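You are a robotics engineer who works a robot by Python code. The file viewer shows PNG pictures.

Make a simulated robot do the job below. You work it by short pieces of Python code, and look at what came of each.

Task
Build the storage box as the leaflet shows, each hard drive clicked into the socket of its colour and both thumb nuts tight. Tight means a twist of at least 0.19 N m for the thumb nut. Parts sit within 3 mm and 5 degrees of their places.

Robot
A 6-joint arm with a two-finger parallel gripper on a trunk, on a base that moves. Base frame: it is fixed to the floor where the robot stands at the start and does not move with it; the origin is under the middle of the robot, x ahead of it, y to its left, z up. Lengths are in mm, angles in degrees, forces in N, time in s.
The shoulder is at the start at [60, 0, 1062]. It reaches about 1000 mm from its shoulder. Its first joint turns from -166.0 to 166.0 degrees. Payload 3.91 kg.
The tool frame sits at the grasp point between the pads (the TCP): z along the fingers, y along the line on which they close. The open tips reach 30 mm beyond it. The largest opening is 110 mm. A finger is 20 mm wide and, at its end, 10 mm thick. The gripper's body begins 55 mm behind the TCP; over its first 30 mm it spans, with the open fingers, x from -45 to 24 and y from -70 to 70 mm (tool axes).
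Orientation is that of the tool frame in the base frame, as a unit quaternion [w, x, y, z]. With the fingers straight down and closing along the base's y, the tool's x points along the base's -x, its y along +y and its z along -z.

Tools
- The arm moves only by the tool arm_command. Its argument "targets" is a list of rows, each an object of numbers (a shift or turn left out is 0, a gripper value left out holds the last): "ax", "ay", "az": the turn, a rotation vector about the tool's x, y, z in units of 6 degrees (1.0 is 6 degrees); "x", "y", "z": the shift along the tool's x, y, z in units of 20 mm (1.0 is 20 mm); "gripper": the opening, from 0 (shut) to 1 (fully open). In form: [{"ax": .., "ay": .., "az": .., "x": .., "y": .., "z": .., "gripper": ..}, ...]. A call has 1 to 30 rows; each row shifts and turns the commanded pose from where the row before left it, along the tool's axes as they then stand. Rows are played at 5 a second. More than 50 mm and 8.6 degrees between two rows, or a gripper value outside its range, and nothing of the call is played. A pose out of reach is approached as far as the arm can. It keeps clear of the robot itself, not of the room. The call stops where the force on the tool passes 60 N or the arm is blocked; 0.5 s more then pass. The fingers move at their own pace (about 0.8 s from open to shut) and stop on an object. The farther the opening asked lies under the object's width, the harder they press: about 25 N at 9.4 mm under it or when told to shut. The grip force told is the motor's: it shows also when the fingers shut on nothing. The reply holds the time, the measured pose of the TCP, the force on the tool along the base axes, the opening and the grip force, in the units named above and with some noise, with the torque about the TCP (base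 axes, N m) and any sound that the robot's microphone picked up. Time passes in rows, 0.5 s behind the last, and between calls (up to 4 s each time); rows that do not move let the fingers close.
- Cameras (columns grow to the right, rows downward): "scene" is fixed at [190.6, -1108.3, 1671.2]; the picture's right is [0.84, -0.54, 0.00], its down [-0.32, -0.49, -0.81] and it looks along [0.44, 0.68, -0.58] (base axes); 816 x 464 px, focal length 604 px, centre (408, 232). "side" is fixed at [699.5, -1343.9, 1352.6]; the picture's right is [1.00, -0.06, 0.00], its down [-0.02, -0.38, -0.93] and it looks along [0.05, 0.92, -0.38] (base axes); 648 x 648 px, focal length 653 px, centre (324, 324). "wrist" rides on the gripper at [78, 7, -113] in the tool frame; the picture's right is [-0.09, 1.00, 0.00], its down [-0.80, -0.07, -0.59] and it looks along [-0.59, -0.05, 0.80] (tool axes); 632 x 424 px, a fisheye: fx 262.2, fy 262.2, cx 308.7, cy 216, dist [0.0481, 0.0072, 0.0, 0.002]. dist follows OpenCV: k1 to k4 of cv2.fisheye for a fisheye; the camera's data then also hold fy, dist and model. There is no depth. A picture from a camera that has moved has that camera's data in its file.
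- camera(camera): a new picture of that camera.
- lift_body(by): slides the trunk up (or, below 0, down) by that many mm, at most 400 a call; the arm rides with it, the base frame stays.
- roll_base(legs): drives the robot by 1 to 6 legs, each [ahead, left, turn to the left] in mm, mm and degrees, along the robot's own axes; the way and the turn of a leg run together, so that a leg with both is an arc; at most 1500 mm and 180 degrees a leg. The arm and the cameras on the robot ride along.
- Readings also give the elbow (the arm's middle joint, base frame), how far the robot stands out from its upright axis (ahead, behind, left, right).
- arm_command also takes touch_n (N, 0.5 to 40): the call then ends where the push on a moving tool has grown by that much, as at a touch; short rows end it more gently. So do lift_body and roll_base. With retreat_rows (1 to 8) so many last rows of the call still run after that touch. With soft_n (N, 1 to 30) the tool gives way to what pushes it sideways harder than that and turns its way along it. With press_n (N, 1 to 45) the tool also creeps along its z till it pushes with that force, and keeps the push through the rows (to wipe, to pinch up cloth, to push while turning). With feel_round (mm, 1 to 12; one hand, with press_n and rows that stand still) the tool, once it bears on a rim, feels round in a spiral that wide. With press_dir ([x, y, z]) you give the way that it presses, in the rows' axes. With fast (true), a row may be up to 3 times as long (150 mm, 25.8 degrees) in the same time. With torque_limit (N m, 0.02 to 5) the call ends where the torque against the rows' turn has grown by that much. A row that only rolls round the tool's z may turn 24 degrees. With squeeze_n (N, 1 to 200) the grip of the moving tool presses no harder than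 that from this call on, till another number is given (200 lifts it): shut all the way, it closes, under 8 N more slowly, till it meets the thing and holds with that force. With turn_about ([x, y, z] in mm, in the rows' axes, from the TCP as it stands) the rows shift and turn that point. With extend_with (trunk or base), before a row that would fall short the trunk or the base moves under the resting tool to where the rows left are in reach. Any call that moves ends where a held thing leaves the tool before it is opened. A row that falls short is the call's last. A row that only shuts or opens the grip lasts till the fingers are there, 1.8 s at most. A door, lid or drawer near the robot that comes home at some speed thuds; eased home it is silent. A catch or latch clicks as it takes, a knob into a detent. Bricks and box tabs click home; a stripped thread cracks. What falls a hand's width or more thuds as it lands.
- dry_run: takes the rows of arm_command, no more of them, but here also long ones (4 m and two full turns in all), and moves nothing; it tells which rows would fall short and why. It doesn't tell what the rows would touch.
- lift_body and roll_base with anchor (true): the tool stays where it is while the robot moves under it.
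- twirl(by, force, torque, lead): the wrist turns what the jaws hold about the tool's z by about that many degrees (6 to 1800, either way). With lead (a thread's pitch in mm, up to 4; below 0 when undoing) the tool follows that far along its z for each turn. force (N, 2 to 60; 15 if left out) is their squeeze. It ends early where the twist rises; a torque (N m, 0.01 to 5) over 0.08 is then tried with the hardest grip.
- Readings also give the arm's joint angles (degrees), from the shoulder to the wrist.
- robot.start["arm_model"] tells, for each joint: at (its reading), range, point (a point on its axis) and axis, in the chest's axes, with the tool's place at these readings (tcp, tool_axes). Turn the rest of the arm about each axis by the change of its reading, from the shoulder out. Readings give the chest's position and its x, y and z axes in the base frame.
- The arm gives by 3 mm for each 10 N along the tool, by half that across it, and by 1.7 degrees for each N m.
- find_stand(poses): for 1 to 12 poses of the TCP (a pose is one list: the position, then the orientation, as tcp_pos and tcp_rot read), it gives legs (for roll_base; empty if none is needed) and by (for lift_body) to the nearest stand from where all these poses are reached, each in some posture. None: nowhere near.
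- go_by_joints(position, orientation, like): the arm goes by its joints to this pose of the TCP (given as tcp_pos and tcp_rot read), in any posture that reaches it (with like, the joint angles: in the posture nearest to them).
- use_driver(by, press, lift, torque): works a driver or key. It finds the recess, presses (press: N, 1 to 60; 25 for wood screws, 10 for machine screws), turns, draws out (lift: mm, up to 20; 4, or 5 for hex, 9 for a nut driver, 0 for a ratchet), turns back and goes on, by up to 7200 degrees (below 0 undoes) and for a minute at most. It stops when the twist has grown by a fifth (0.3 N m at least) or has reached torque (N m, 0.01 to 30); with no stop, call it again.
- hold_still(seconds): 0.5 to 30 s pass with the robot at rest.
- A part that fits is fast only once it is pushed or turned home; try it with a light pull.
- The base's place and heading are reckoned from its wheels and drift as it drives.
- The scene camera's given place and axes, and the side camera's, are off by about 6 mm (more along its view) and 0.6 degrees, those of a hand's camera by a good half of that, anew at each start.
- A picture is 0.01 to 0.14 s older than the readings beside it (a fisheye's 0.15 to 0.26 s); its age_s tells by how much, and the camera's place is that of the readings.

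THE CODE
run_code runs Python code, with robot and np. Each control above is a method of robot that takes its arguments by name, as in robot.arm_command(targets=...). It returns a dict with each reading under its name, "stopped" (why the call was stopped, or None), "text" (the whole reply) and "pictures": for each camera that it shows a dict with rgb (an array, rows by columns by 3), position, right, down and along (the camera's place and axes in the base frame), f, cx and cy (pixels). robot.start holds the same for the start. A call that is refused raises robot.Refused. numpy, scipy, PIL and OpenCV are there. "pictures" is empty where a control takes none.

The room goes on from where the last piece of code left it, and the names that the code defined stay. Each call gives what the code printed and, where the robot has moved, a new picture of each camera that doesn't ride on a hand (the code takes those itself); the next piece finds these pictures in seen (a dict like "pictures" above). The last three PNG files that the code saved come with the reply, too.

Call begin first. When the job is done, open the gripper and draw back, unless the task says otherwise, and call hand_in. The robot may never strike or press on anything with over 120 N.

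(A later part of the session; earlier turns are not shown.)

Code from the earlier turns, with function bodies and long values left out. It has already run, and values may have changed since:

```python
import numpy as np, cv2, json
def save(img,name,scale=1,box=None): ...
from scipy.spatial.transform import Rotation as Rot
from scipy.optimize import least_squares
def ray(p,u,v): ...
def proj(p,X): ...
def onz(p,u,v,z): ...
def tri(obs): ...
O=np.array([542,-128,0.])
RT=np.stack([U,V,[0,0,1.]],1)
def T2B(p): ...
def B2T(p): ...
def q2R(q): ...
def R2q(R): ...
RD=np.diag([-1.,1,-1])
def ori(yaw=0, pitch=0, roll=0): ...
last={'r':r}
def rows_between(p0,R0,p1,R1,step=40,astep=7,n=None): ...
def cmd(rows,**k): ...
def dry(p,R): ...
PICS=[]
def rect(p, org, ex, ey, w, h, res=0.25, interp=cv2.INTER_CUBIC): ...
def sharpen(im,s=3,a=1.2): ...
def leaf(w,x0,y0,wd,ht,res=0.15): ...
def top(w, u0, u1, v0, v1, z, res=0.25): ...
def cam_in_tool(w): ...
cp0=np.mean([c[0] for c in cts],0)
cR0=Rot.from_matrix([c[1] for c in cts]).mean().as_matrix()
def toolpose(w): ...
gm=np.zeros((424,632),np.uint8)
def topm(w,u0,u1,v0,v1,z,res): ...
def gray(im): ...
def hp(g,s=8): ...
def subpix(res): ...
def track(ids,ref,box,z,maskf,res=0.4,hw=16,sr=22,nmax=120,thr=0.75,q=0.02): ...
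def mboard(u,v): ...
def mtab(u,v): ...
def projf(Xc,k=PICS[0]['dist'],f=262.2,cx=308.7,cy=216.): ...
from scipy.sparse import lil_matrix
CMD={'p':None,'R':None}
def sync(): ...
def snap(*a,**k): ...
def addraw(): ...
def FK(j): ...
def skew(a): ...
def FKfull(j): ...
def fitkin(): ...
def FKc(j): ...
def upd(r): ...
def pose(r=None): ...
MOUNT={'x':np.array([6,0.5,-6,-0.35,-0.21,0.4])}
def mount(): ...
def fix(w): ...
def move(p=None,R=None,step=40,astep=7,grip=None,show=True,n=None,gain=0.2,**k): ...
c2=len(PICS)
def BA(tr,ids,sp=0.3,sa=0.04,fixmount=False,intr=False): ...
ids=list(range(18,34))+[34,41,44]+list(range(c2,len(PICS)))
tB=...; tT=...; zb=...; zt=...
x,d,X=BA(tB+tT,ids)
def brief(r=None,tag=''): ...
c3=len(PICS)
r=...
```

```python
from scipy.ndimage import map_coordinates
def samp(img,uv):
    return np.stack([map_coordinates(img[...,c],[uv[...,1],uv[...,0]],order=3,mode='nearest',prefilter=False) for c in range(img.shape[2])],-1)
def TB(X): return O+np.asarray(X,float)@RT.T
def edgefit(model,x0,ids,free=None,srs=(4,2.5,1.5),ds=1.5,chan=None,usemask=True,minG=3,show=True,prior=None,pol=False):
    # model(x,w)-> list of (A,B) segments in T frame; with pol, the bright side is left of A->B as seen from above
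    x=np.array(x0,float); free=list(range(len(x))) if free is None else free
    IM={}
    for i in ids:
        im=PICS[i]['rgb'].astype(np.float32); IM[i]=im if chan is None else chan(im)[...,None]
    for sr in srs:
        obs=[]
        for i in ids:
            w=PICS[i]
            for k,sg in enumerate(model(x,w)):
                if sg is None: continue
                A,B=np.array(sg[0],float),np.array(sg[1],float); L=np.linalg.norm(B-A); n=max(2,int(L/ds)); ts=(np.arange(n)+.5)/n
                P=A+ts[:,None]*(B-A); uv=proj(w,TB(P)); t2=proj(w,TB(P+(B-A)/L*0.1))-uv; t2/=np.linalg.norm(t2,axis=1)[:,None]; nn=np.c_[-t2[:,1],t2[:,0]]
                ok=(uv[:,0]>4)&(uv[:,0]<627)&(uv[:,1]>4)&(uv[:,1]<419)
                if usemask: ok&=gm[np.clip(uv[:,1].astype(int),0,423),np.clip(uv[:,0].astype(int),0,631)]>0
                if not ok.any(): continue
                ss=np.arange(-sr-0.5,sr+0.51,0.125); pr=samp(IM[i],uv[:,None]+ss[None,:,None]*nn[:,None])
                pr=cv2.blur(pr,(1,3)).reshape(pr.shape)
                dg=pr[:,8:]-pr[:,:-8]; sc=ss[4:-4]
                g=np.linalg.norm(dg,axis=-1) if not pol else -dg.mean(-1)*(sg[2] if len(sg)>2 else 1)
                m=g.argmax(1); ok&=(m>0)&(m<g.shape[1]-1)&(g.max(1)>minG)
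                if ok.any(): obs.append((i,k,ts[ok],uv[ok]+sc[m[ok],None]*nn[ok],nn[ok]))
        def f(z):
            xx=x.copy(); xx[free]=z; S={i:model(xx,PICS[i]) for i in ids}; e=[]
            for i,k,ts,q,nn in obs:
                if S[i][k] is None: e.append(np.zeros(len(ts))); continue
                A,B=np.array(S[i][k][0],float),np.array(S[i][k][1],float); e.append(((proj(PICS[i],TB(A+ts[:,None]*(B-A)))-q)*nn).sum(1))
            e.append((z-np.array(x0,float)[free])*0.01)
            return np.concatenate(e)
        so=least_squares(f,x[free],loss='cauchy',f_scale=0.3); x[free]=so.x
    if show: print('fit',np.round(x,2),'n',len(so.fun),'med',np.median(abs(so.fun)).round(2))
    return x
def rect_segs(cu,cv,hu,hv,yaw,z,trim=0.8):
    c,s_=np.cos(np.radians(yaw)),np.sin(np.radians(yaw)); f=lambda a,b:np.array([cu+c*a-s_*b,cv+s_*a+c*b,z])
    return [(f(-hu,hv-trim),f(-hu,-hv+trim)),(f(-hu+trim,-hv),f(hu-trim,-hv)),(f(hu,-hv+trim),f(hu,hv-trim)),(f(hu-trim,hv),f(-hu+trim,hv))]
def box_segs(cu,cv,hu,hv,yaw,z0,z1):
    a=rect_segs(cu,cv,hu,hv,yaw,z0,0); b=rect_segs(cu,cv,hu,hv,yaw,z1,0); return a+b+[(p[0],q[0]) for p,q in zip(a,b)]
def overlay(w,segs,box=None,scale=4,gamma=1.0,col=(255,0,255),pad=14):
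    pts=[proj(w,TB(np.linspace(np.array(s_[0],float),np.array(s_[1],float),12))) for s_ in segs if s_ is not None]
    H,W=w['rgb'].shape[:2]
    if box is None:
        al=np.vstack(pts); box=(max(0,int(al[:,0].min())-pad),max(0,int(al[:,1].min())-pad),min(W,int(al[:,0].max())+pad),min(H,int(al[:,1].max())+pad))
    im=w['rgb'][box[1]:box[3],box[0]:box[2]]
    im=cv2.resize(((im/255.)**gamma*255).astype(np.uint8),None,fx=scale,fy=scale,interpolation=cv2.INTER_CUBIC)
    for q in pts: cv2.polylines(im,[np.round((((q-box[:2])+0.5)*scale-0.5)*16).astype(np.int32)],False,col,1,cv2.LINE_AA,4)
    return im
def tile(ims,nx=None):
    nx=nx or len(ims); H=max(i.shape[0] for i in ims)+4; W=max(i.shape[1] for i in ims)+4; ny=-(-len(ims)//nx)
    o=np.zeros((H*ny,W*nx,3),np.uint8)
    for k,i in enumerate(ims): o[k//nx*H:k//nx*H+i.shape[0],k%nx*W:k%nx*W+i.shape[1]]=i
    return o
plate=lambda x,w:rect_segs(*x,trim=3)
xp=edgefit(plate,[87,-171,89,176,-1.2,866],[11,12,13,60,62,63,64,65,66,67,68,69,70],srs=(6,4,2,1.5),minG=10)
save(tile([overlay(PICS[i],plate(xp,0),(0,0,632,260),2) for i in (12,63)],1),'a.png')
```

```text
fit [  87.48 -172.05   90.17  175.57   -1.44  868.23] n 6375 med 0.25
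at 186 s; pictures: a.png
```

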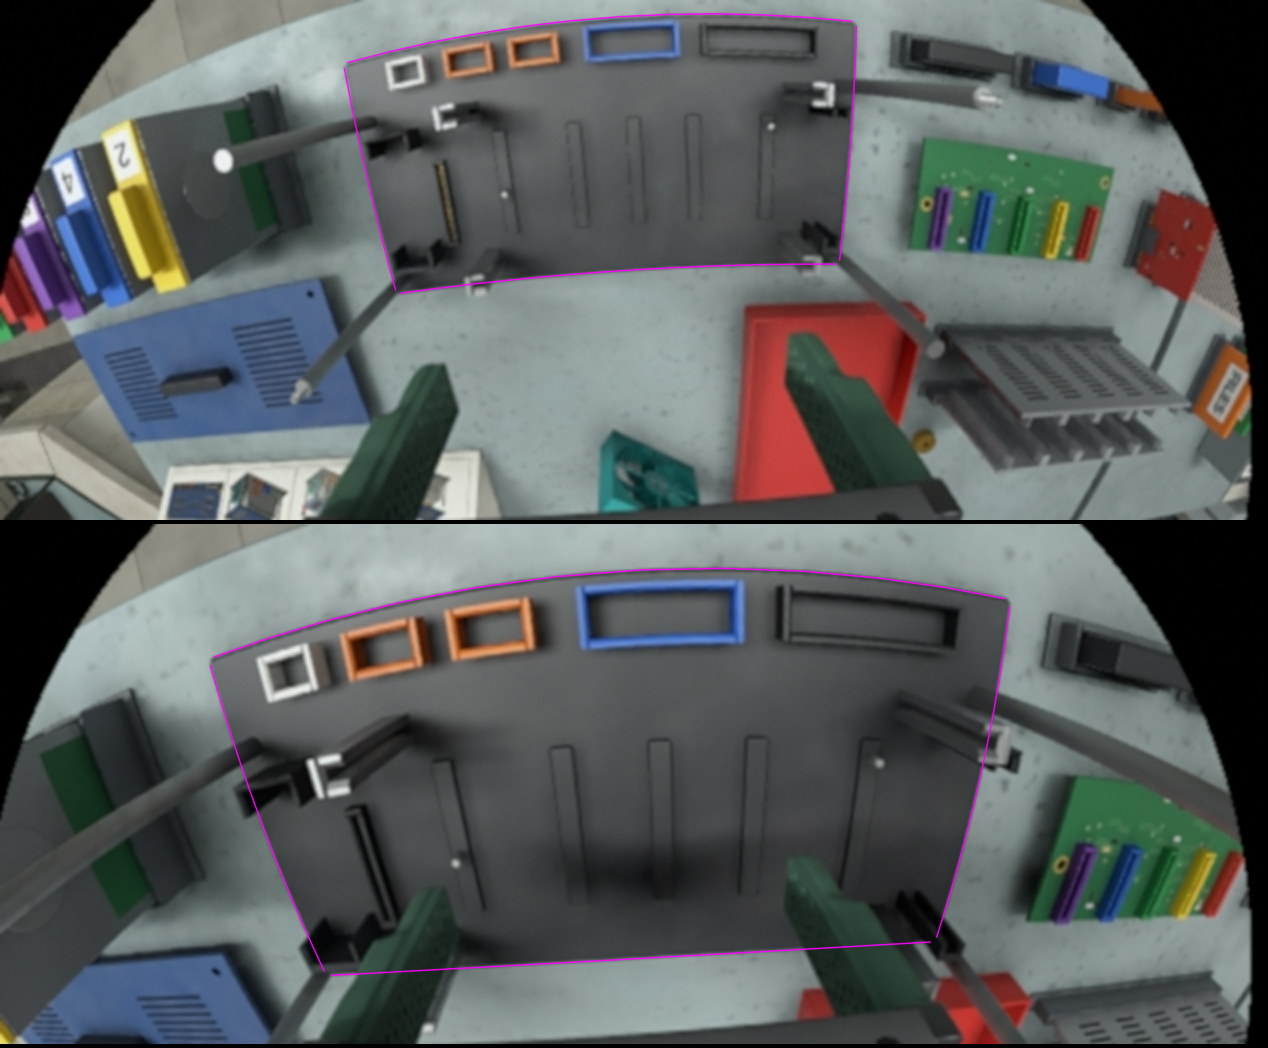

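```python
pb=T2B(CMD['p']); Rb=RT@CMD['R']
O=T2B([xp[0],xp[1],0]); th=np.radians(13.8+xp[4]); U=np.array([np.cos(th),np.sin(th),0]); V=np.array([-np.sin(th),np.cos(th),0]); RT=np.stack([U,V,[0,0,1.]],1)
CMD['p']=B2T(pb); CMD['R']=RT.T@Rb
for w in PICS: fix(w)
print(O,np.degrees(th),CMD['p'],B2T([220+58,-360+14,0]))
def ticks(im,a0,da,b0,db,step=10,lab=1):
    im=np.ascontiguousarray(im); H,W=im.shape[:2]
    for a in np.arange(np.ceil(min(a0,a0+da*W)/step)*step,max(a0,a0+da*W),step):
        x=int(round((a-a0)/da)); cv2.line(im,(x,0),(x,8),(255,255,0),1); cv2.putText(im,'%d'%a,(x-12,20),0,0.38,(255,255,0),1,cv2.LINE_AA)
        for b in np.arange(np.ceil(min(b0,b0+db*H)/step)*step,max(b0,b0+db*H),step):
            y=int(round((b-b0)/db)); cv2.circle(im,(x,y),1,(255,255,0),-1)
    for b in np.arange(np.ceil(min(b0,b0+db*H)/step)*step,max(b0,b0+db*H),step):
        y=int(round((b-b0)/db)); cv2.line(im,(0,y),(8,y),(255,255,0),1); cv2.putText(im,'%d'%b,(10,y+4),0,0.38,(255,255,0),1,cv2.LINE_AA)
    return im
def gam(im,g): return ((im/255.)**g*255).astype(np.uint8)
def gtop(w,u0,u1,v0,v1,z,res=0.2,g=1,step=10):
    if not isinstance(w,dict): w=PICS[w]
    return ticks(gam(top(w,u0,u1,v0,v1,z,res),g),v1,-res,u1,-res,step)
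def gfront(w,u,v0,v1,z0,z1,res=0.2,g=1,step=10):   # plane u=const
    if not isinstance(w,dict): w=PICS[w]
    return ticks(gam(rect(w,[u,v1,z1],[0,-1,0],[0,0,-1],v1-v0,z1-z0,res),g),v1,-res,z1,-res,step)
def gside(w,v,u0,u1,z0,z1,res=0.2,g=1,step=10):    # plane v=const
    if not isinstance(w,dict): w=PICS[w]
    return ticks(gam(rect(w,[u0,v,z1],[1,0,0],[0,0,-1],u1-u0,z1-z0,res),g),u0,res,z1,-res,step)
# views looking along -v at the fan end, and along +v at the grille end
move([15,0,1010],ori(-90),show=False)
move([15,-60,985],ori(-90,25)); wa=snap()
move([15,0,1010],ori(-90),show=False)
move([15,0,1010],ori(0),show=False)
move([15,0,1010],ori(90),show=False)
move([15,60,985],ori(90,25)); wb=snap()
move([15,0,1010],ori(90),show=False)
move([15,0,1010],ori(0),show=False)
save(gam(wa['rgb'],0.7)[::-1,::-1],'a.png',4,(150,170,490,424))
save(gam(wb['rgb'],0.7)[::-1,::-1],'b.png',4,(150,170,490,424))
```

```text
[ 668.   -274.22    0.  ] 12.360732825257955 [  12.53    2.4  1004.95] [-396.32   13.37    0.  ]
 t=191 p [ 15.  -59.2 985.2] ypr [-90.   25.   -0.1] F [ 0.6  1.3 -0.1] M [-0.02  0.01 -0.01] w 109.9 gf 0.1 
pic 71 cam T [  22.4   68.2 1055.4]
 t=200 p [ 16.   60.  985.5] ypr [89.9 24.8 -0.4] F [-0.3 -1.1  0.7] M [ 0.01  0.03 -0.01] w 109.9 gf 0.0 
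pic 72 cam T [   7.6  -66.4 1056.1]
at 205 s; pictures: scene, side, a.png, b.png
```

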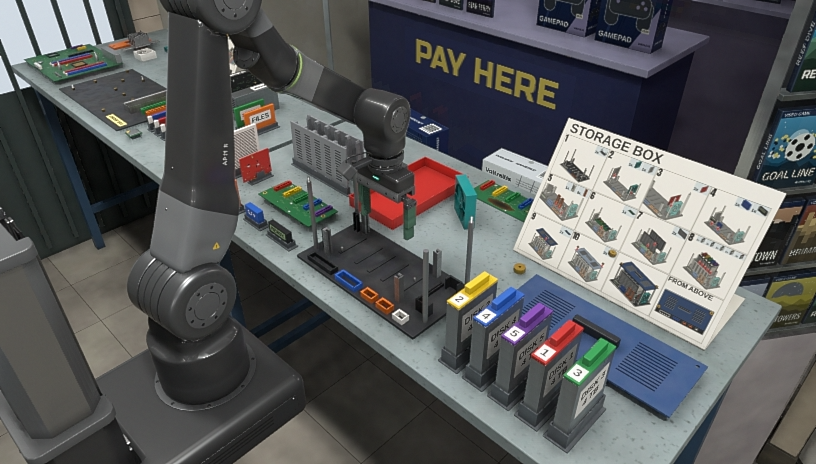

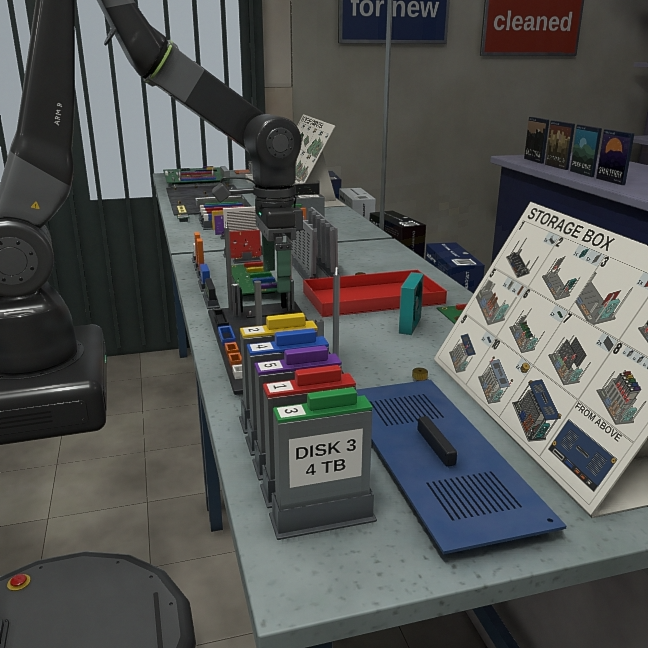

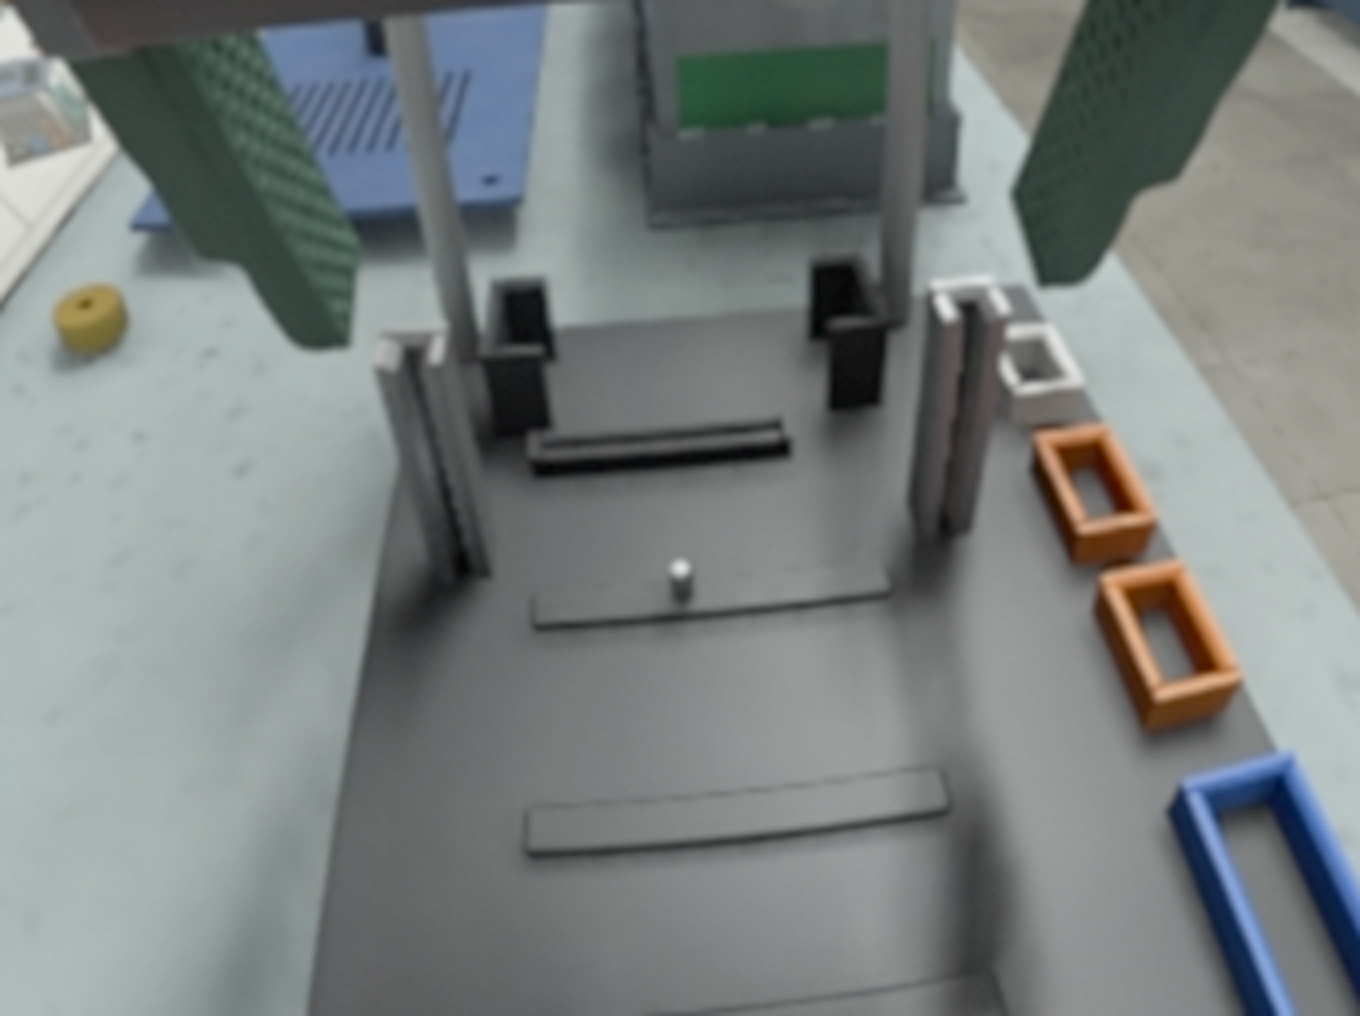

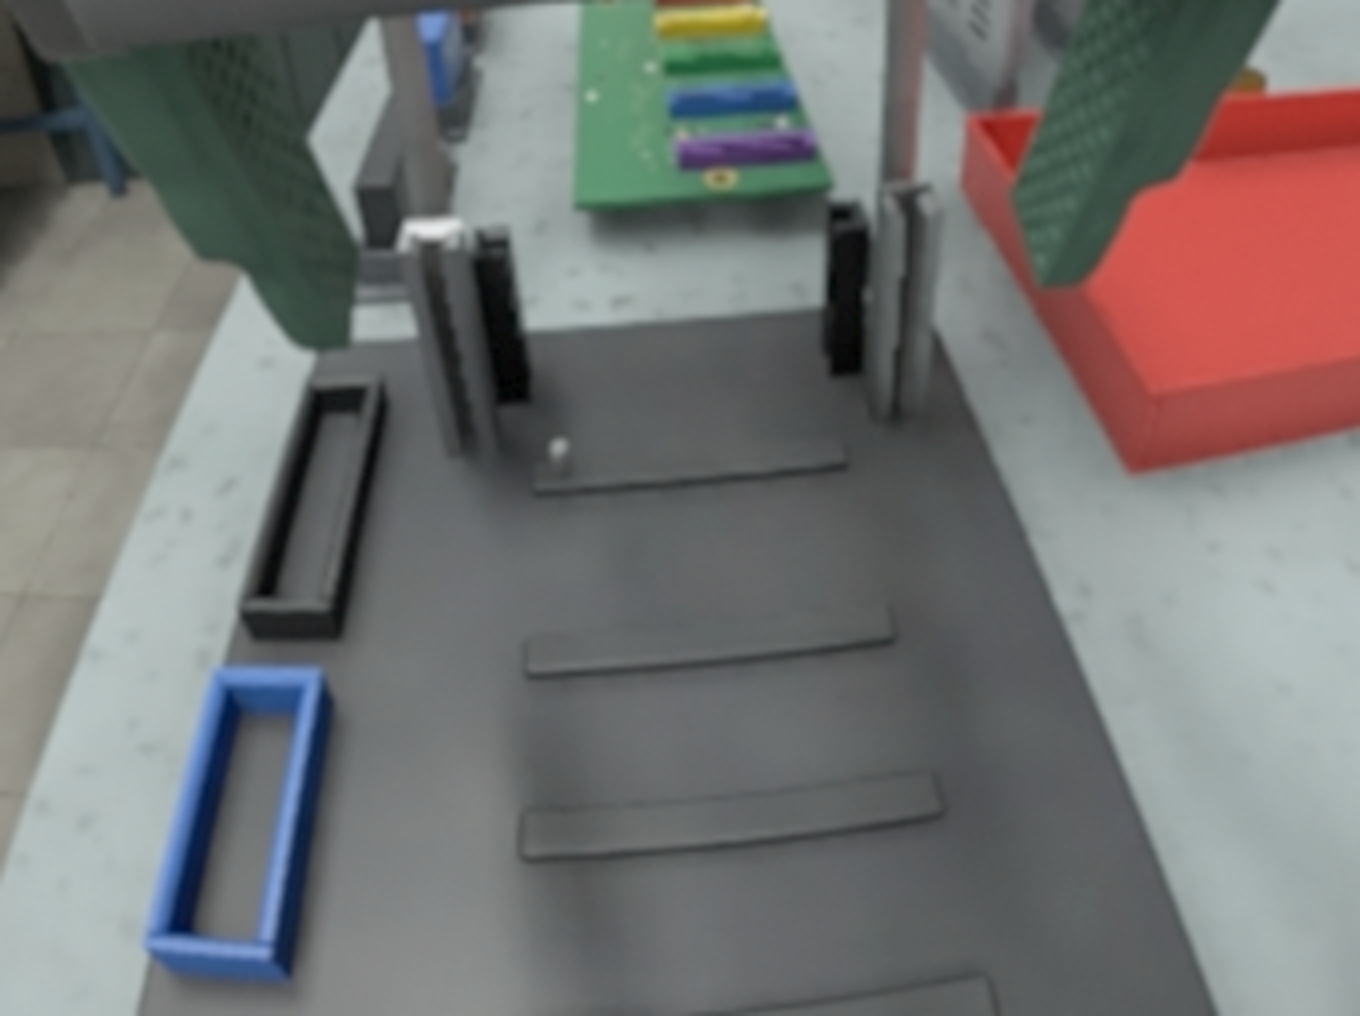

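```python
def triT(obs):
    X,e=tri([(PICS[i] if not isinstance(i,dict) else i,u,v) for i,u,v in obs]); return np.round(B2T(X),1),e
fl=lambda X,Y:(631-(150+(X+.5)/4-.5),423-(170+(Y+.5)/4-.5))
z3=lambda X,Y:(100+(X+.5)/3-.5,(Y+.5)/3-.5)
z2=lambda X,Y:((X+.5)/2-.5,(Y+.5)/2-.5)
print('pinR',triT([(71,*fl(680,567)),(69,*z3(603,381)),(63,*z2(456,862-524)),(60,*z2(438,56))]))
print('pinL',triT([(72,*fl(559,446)),(70,*z3(519,271)),(63,*z2(879,762-524))]))
print('fanbr rear inner tip',triT([(71,*fl(545,352)),(69,*z3(490,197))]))
print('fanbr front inner tip',triT([(71,*fl(829,325)),(69,*z3(733,180))]))
print('chan FR back',triT([(71,*fl(965,282)),(69,*z3(842,346))]))
print('chan RR back',triT([(71,*fl(413,333)),(69,*z3(399,374))]))
print('chan FL back',triT([(72,*fl(436,222)),(70,*z3(383,232))]))
print('chan RL back',triT([(72,*fl(906,186)),(70,*z3(860,197))]))
print('post FR',triT([(12,*z2(223,160)),(0,*z2(283,63)),(69,*z3(1172,0))]))
print('post RL',triT([(12,*z2(936,348)),(70,*z3(1199,38))]))
print('post RR tip',triT([(12,*z2(294,400)),(0,*z2(325,272))]))
print('post FL tip',triT([(12,*z2(997,98)),(0,*z2(918,12))]))
save(tile([gtop(i,-45,85,-185,-105,900,0.2,0.55) for i in (69,66,62)]),'a.png')
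save(tile([gtop(i,-45,85,110,185,920,0.2,0.55) for i in (70,67,72)]),'b.png')
```

```text
pinR (array([ 21.2, -70.9, 883.7]), [[-0.4, -0.9], [0.0, -0.2], [0.1, 0.9], [-0.6, -0.4]])
pinL (array([-15.4, 111.4, 883.4]), [[0.1, -0.5], [-0.2, 0.1], [0.5, 0.5]])
fanbr rear inner tip (array([  47.9, -129.5,  896.8]), [[-1.5, -0.1], [-1.8, 0.2]])
fanbr front inner tip (array([ -18.3, -129.6,  898. ]), [[1.1, -0.1], [1.4, 0.1]])
chan FR back (array([-38.6, -93. , 934.4]), [[0.4, -0.1], [0.5, 0.1]])
chan RR back (array([ 68.8, -92.5, 933.2]), [[-0.8, -0.1], [-0.8, 0.2]])
chan FL back (array([-37.8, 132.5, 934.6]), [[0.0, 0.0], [0.1, -0.0]])
chan RL back (array([ 68.6, 133.1, 934.1]), [[0.1, -0.0], [0.2, 0.0]])
post FR (array([ -44.2, -160. , 1038.7]), [[0.3, 0.3], [0.1, -0.3], [0.7, -0.7]])
post RL (array([  74.1,  161.6, 1038.7]), [[-0.0, -0.0], [0.0, -0.0]])
post RR tip (array([  74.5, -159.9, 1050.1]), [[0.2, 0.1], [-0.2, -0.1]])
post FL tip (array([ -45.7,  163. , 1046.3]), [[-0.2, 0.2], [0.2, -0.2]])
at 205 s; pictures: a.png, b.png
```

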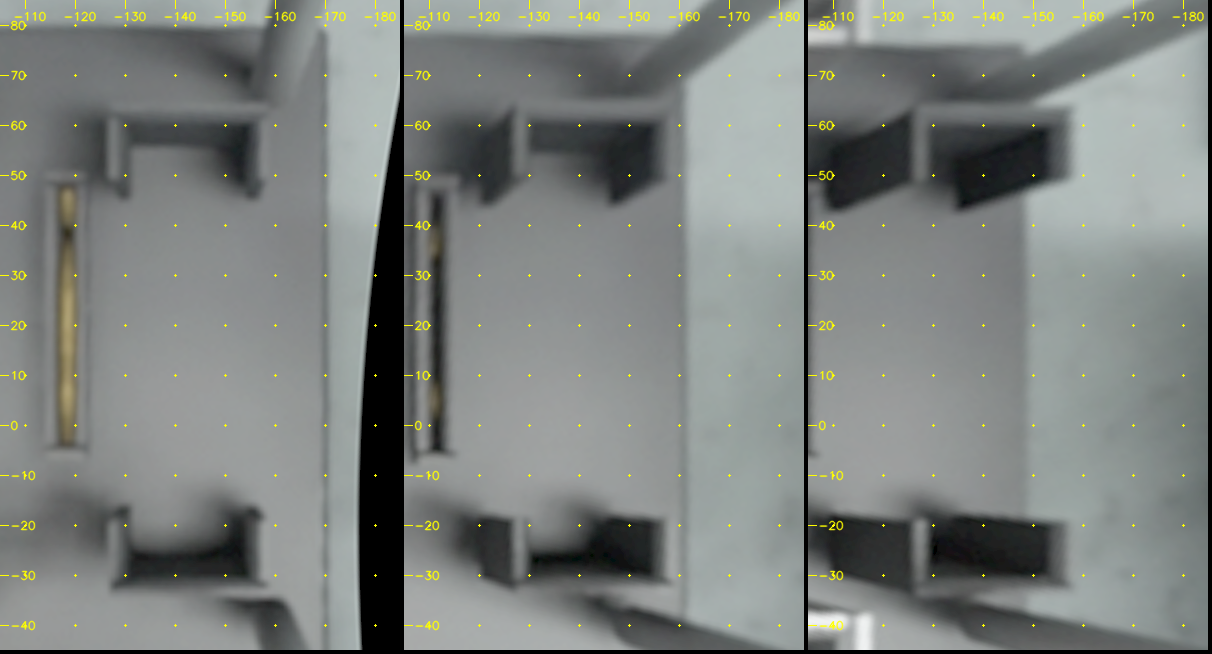

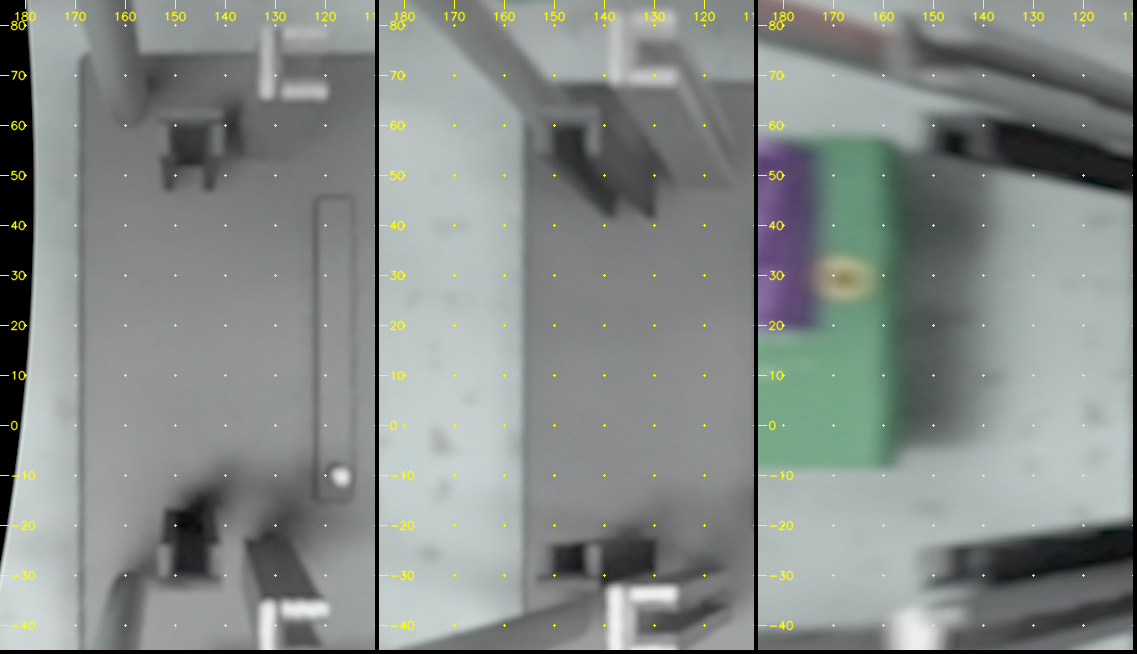

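```python
move([150,0,1080],ori(0),show=False)
move([300,10,1060],ori(0)); wa=snap()
move([215,10,1040],ori(0),show=False); wb=snap()
move([205,-10,1000],ori(-30,30)); wc=snap()
save(gtop(wa,170,340,-80,90,952,0.2),'a.png')
save(gam(wc['rgb'],0.7)[::-1,::-1],'b.png',4,(150,170,490,424))
```

```text
t=207 p [ 301.5    9.1 1058.6] ypr [-0.3 -0.1 -0.2] F [0.4 0.3 0.2] M [-0.03  0.01  0.  ] w 109.9 gf 0.1 
pic 73 cam T [ 216.5   17.3 1176.2]
pic 74 cam T [ 130.    19.2 1155.7]
 t=211 p [ 205.7   -9.6 1001.6] ypr [-29.9  30.1  -0. ] F [-0.2 -0.4  0.3] M [ 0.03  0.01 -0.02] w 109.9 gf 0.1 
pic 75 cam T [  94.5   62.6 1060.3]
at 212 s; pictures: scene, side, a.png, b.png
```

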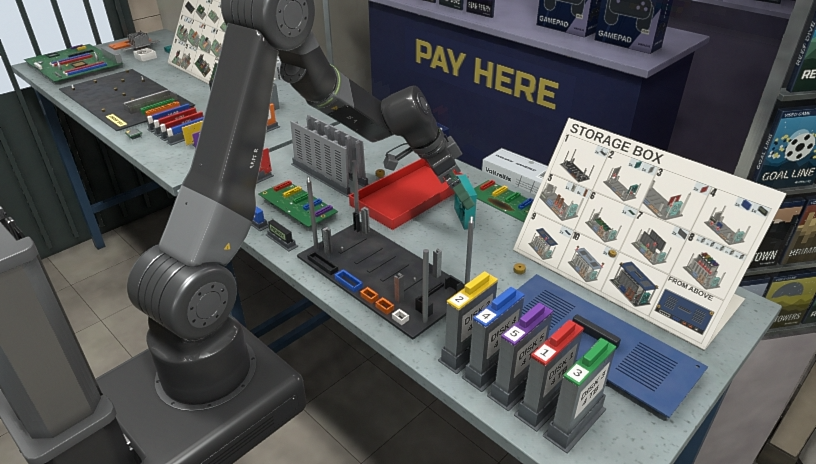

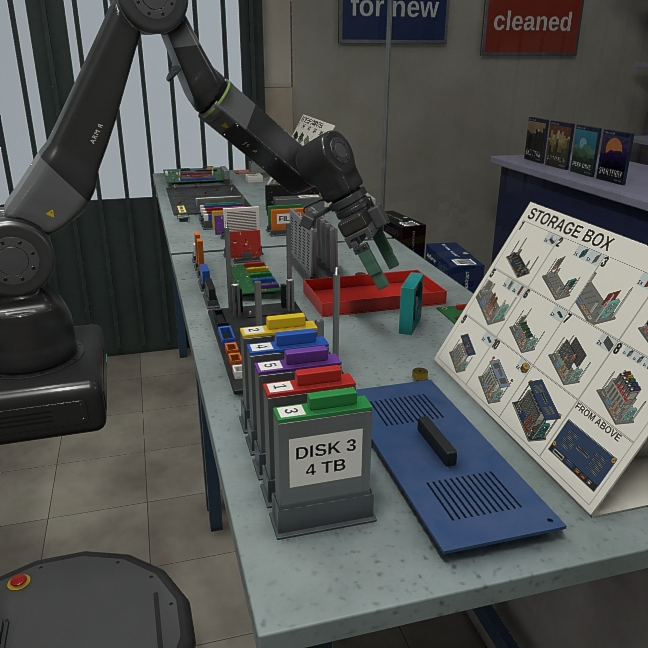

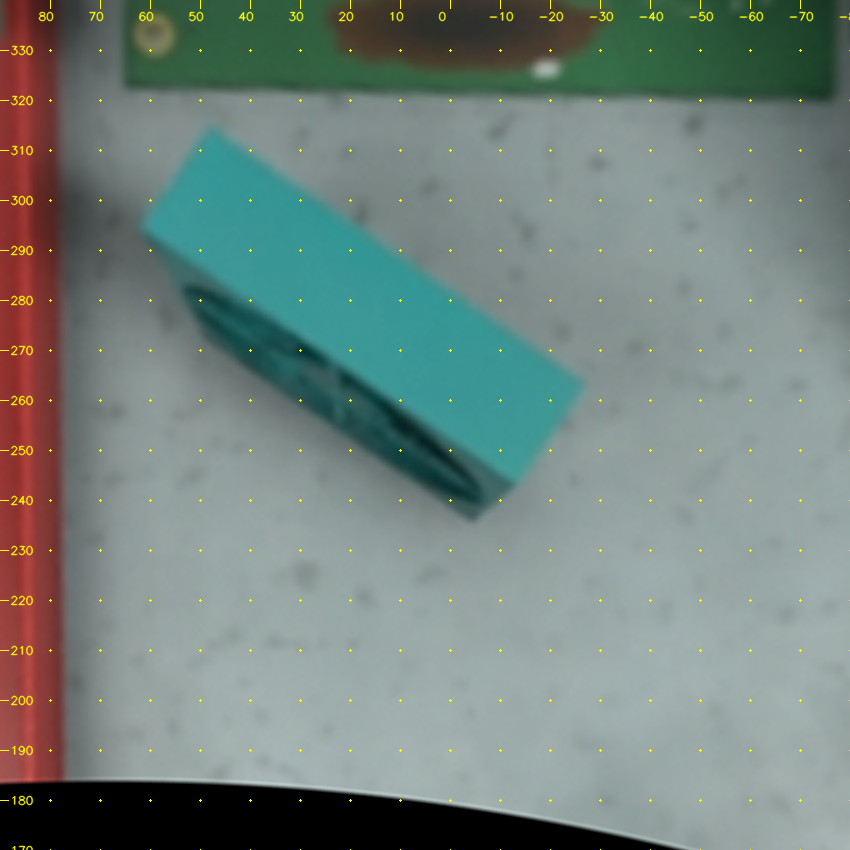

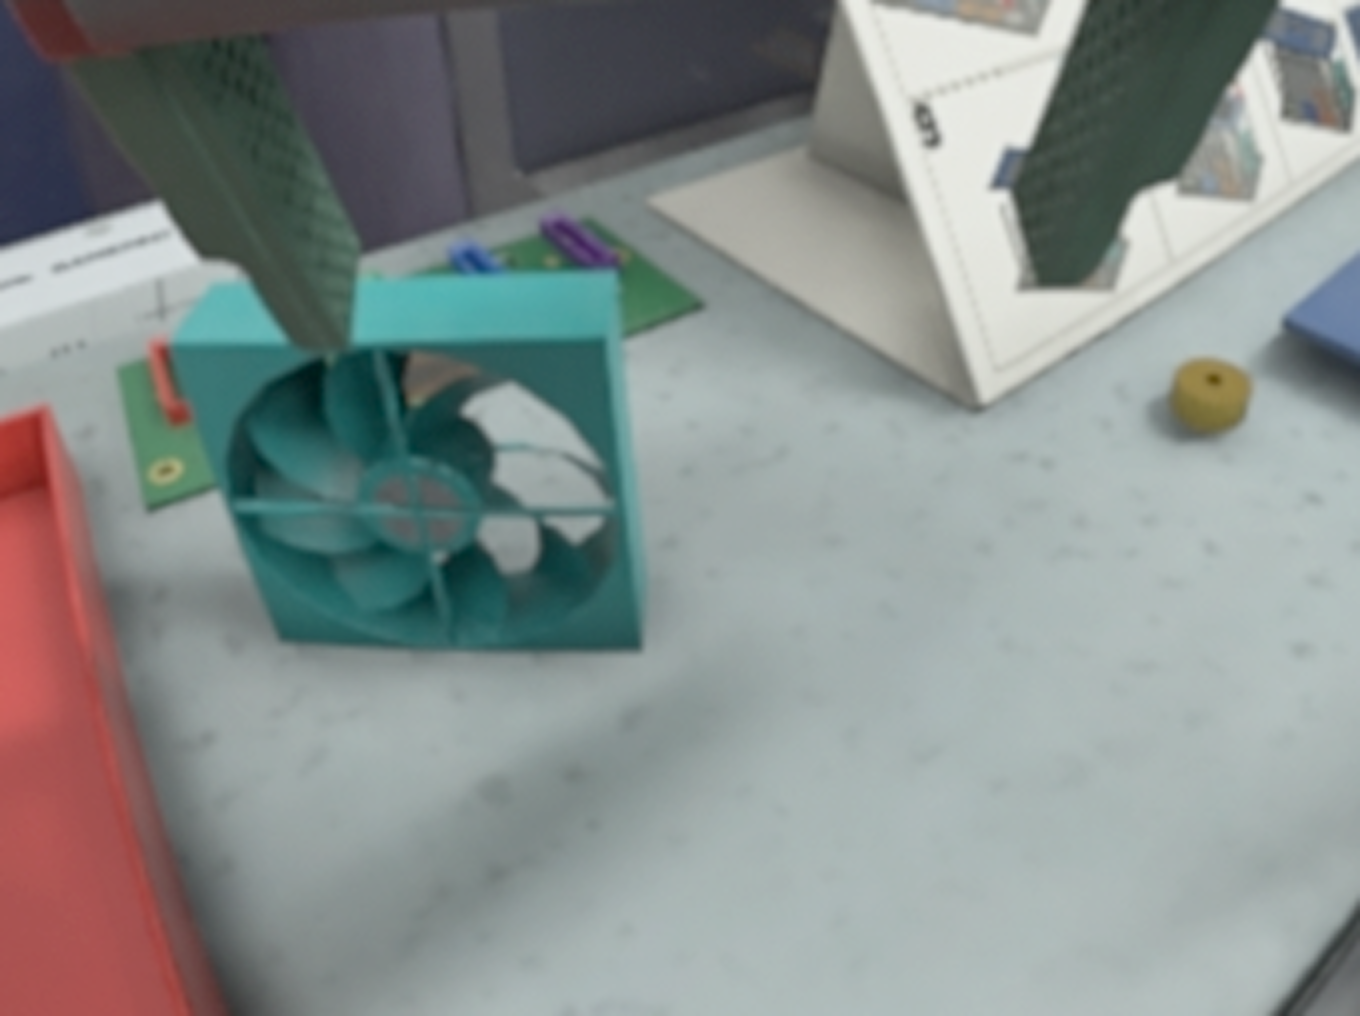

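```python
move([230,10,1060],ori(20,0),show=False)
move([300,5,1060],ori(90,0),show=False)
move([310,-3,1010],ori(145,10)); wd=snap()
save(gam(wd['rgb'],0.7)[::-1,::-1],'a.png',4,(150,170,490,424))
move([290,5,1060],ori(90,0),show=False); we=snap()
move([330,40,1040],ori(55,0),show=False); wf=snap()
fan=lambda x,w:rect_segs(*x,trim=2)
xf=edgefit(fan,[279,17,46,12.5,55,952],[73,74,75,wd['id'],we['id'],wf['id'],17,16],minG=8)
save(tile([overlay(PICS[i],box_segs(*xf[:5],860.5,xf[5]),scale=3) for i in (73,75,wd['id'],wf['id'])],2),'b.png')
```

```text
t=219 p [ 309.3   -2.5 1009.4] ypr [144.9  10.1  -0.1] F [-0.1  0.2 -0.7] M [ 0.01  0.01 -0.02] w 109.9 gf 0.1 
pic 76 cam T [ 390.6  -68.8 1109.2]
pic 77 cam T [ 282.8  -80.7 1176.9]
pic 78 cam T [ 274.9  -26.5 1157.2]
fit [279.08  17.64  45.86  12.42  55.6  951.23] n 959 med 0.25
at 225 s; pictures: scene, side, a.png, b.png
```

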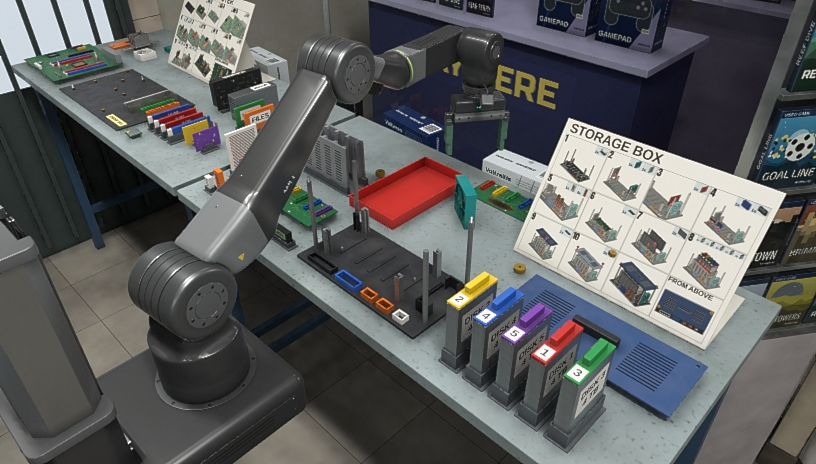

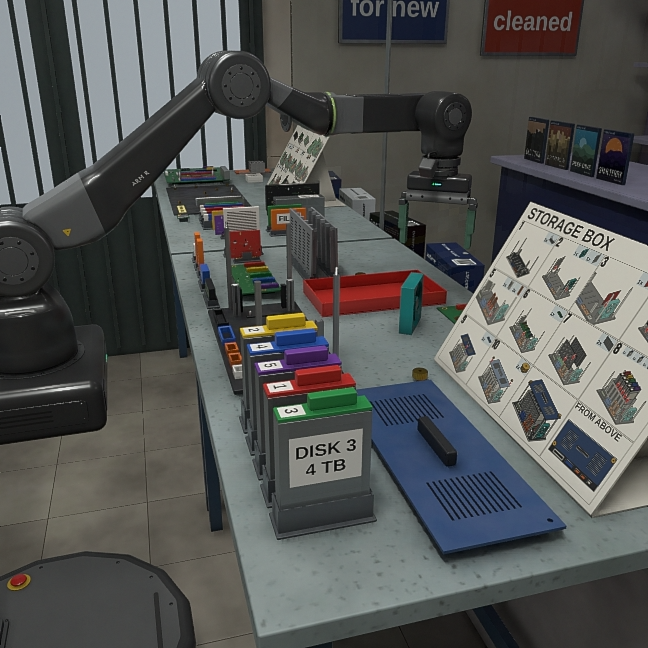

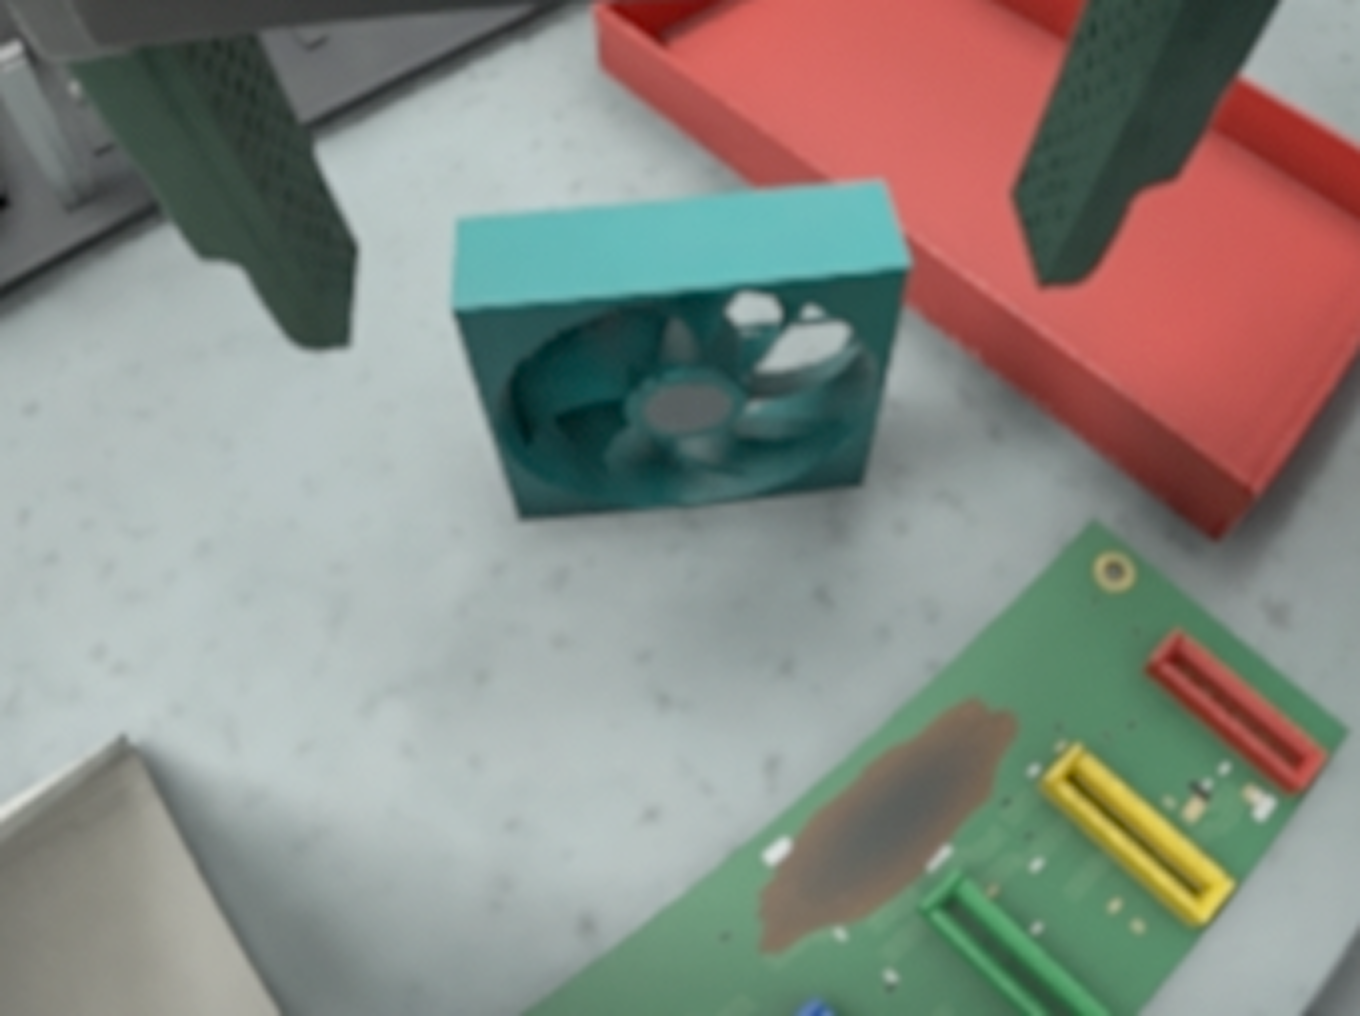

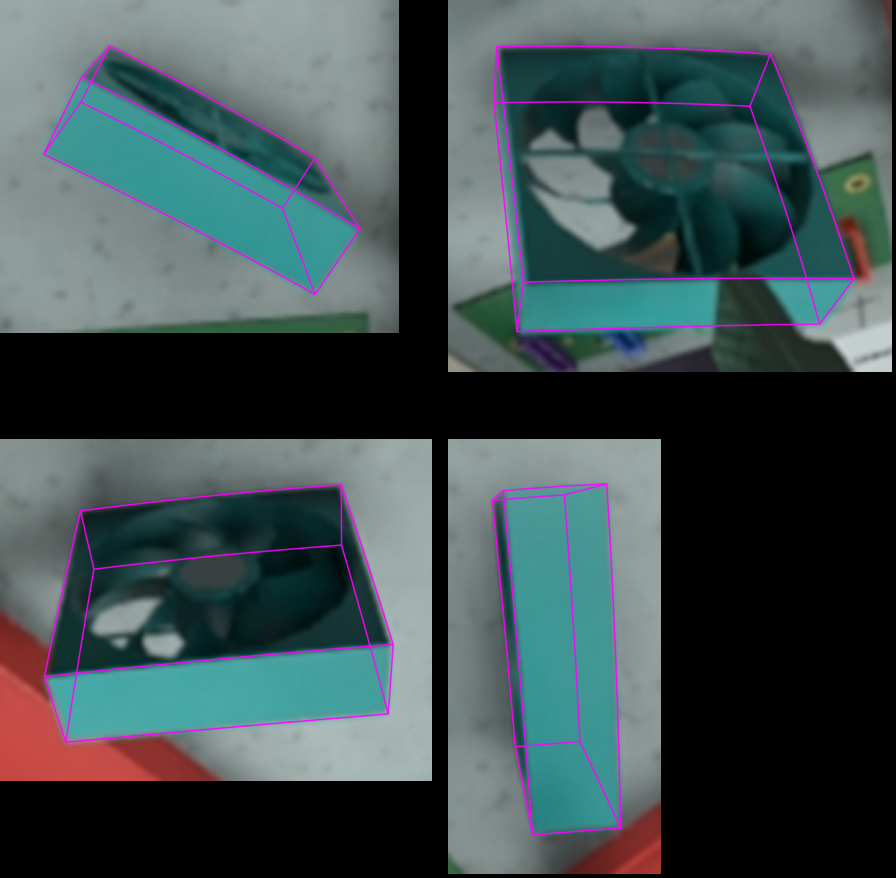

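```python
# leaflet plane in the new frame, fitted by its outline
def leafm(x,w):
    bl=np.array([x[0],x[1],x[2]]); ex=np.array([np.sin(np.radians(x[3])),-np.cos(np.radians(x[3])),0]); nb=np.array([-ex[1],ex[0],0]); up=nb*np.sin(np.radians(x[4]))+np.array([0,0,1])*np.cos(np.radians(x[4]))
    br=bl+ex*x[5]; tl=bl+up*x[6]; tr=br+up*x[6]; LF.update(tl=tl,ex=ex,ey=-up)
    return [(bl,br),(bl,tl),(br,tr),(tl,tr)]
LF={}
print(triT([(1,*z2(793,36)),(0,*z2(481,376)),(60,*z2(420,478))]),triT([(1,*z2(191,133)),(0,*z2(179,404)),(60,*z2(62,487))]),triT([(1,*z2(240,535)),(0,*z2(133,646))]))
```

```text
(array([ 255.4, -141.9,  868.7]), [[0.4, 1.2], [-0.7, -0.1], [0.6, -1.0]]) (array([ 257. , -562.4,  864.5]), [[-0.1, 0.9], [0.5, -0.2], [-0.4, -0.4]]) (array([ 409.5, -561.8, 1125.1]), [[0.2, -0.3], [-0.2, 0.1]])
at 225 s; pictures: none, as the robot has not moved
```

```python
xl=edgefit(leafm,[255.5,-142,864.5,0.2,30.4,420,301],[1,2,3,6,7,8,9],srs=(5,3,1.5),minG=15); leafm(xl,0)
def leaf(w,x0,y0,wd,ht,res=0.15,a=1.2):
    return sharpen(rect(w,LF['tl']+x0*LF['ex']+y0*LF['ey'],LF['ex'],LF['ey'],wd,ht,res,cv2.INTER_LANCZOS4),0.8/res,a)
save(tile([leaf(PICS[3],245,78,36,44,0.08),leaf(PICS[4],245,78,36,44,0.08),leaf(PICS[7],65,158,36,44,0.08),leaf(PICS[9],260,240,36,44,0.08),leaf(PICS[2],150,75,36,44,0.08),leaf(PICS[6],160,165,36,44,0.08)],3),'a.png')
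```

```text
fit [ 256.12 -140.83  864.34    0.19   29.77  421.6   300.14] n 3385 med 0.25
at 225 s; pictures: a.png
```

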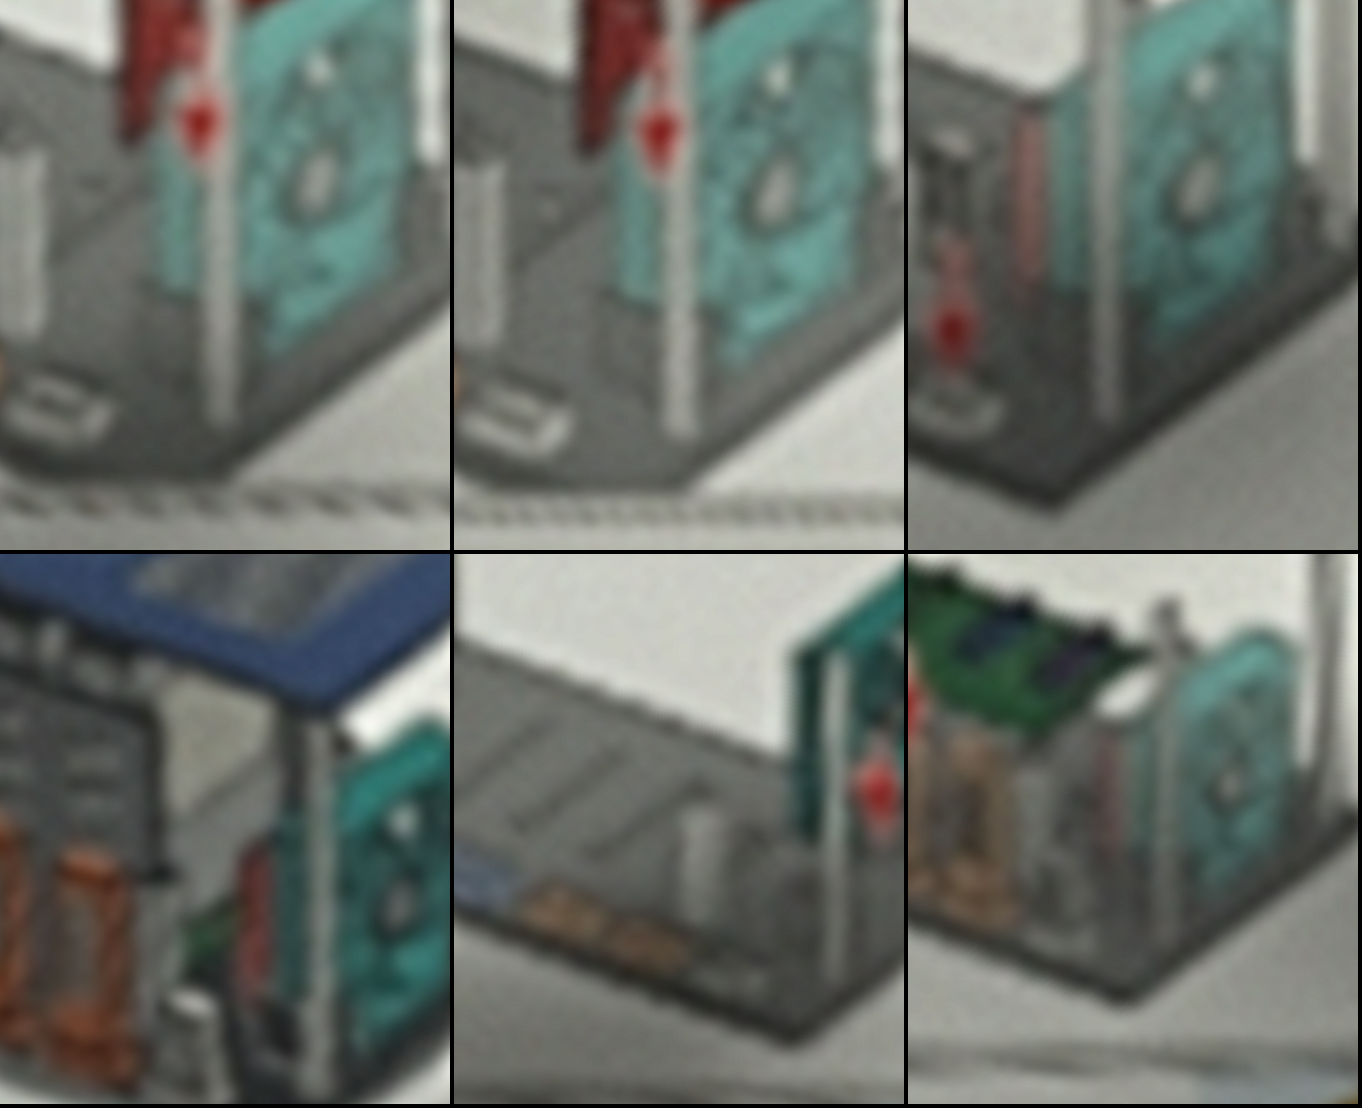

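```python
def settle(p=None,R=None,tol=0.4,atol=0.15,nmax=4,show=True):
    p=np.asarray(p,float); R=CMD['R'] if R is None else R
    move(p,R,show=False,gain=0.3)
    for i in range(nmax):
        pm,Rm=pose(); e=pm-p; rv=Rot.from_matrix(Rm@R.T).as_rotvec()
        if np.abs(e[:2]).max()<tol and abs(e[2])<2*tol and np.degrees(np.abs(rv)).max()<atol: break
        CMD['p']=p+0.55*e; CMD['R']=Rot.from_rotvec(0.55*rv).as_matrix()@R
        move(p,R,show=False,gain=0)
    if show: brief(tag='settled %d'%i)
def grip(wd,show=True,**k):
    r=cmd([dict(gripper=wd/110.),{},{}],**k)
    if show: brief(r,'grip')
    return r
def still(t=1.0,tag='still'):
    r=upd(robot.hold_still(seconds=t)); 
    if tag: brief(r,tag)
    return np.array(r['mean force'])@RT
def rel(d,**k): return move(CMD['p']+np.asarray(d,float),**k)
Rf=ori(xf[4]); pf=np.array([xf[0],xf[1],959.5])+5*Rf[:,0]
move([pf[0],pf[1],1020],Rf,grip=52,show=False)
settle([pf[0],pf[1],990],Rf)
w=snap('a.png')
r=move(pf,Rf,step=10,touch_n=4)
settle(pf,Rf)
grip(0)
still()
w=snap('b.png')
```

```text
settled 3 t=229 p [276.   13.2 989.9] ypr [55.8 -0.  -0.1] F [ 0.   0.  -0.8] M [-0.03  0.03 -0.02] w 52.1 gf 0.0 
pic 79 cam T [ 221.9  -52.9 1107.1]
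 t=231 p [277.   13.3 959.6] ypr [55.8 -0.  -0.1] F [ 0.2 -0.6 -1.2] M [ 0.01  0.01 -0.02] w 52.1 gf 0.1 
settled 3 t=234 p [276.7  12.8 960. ] ypr [55.7  0.2 -0.1] F [ 0.1 -1.1  0.1] M [0.03 0.03 0.  ] w 52.1 gf 0.1 
grip t=235 p [276.7  14.  960.6] ypr [55.7  0.1  0. ] F [ 0.  -0.  -0.1] M [ 0.05 -0.02  0.04] w 24.2 gf 24.9 
still t=236 p [276.7  14.  960.6] ypr [55.7  0.1  0. ] F [ 0.2 -0.2  0.1] M [ 0.   -0.03 -0.02] w 24.2 gf 24.7 
pic 80 cam T [ 222.4  -52.4 1077.6]
at 236 s; pictures: scene, side, a.png, b.png
```

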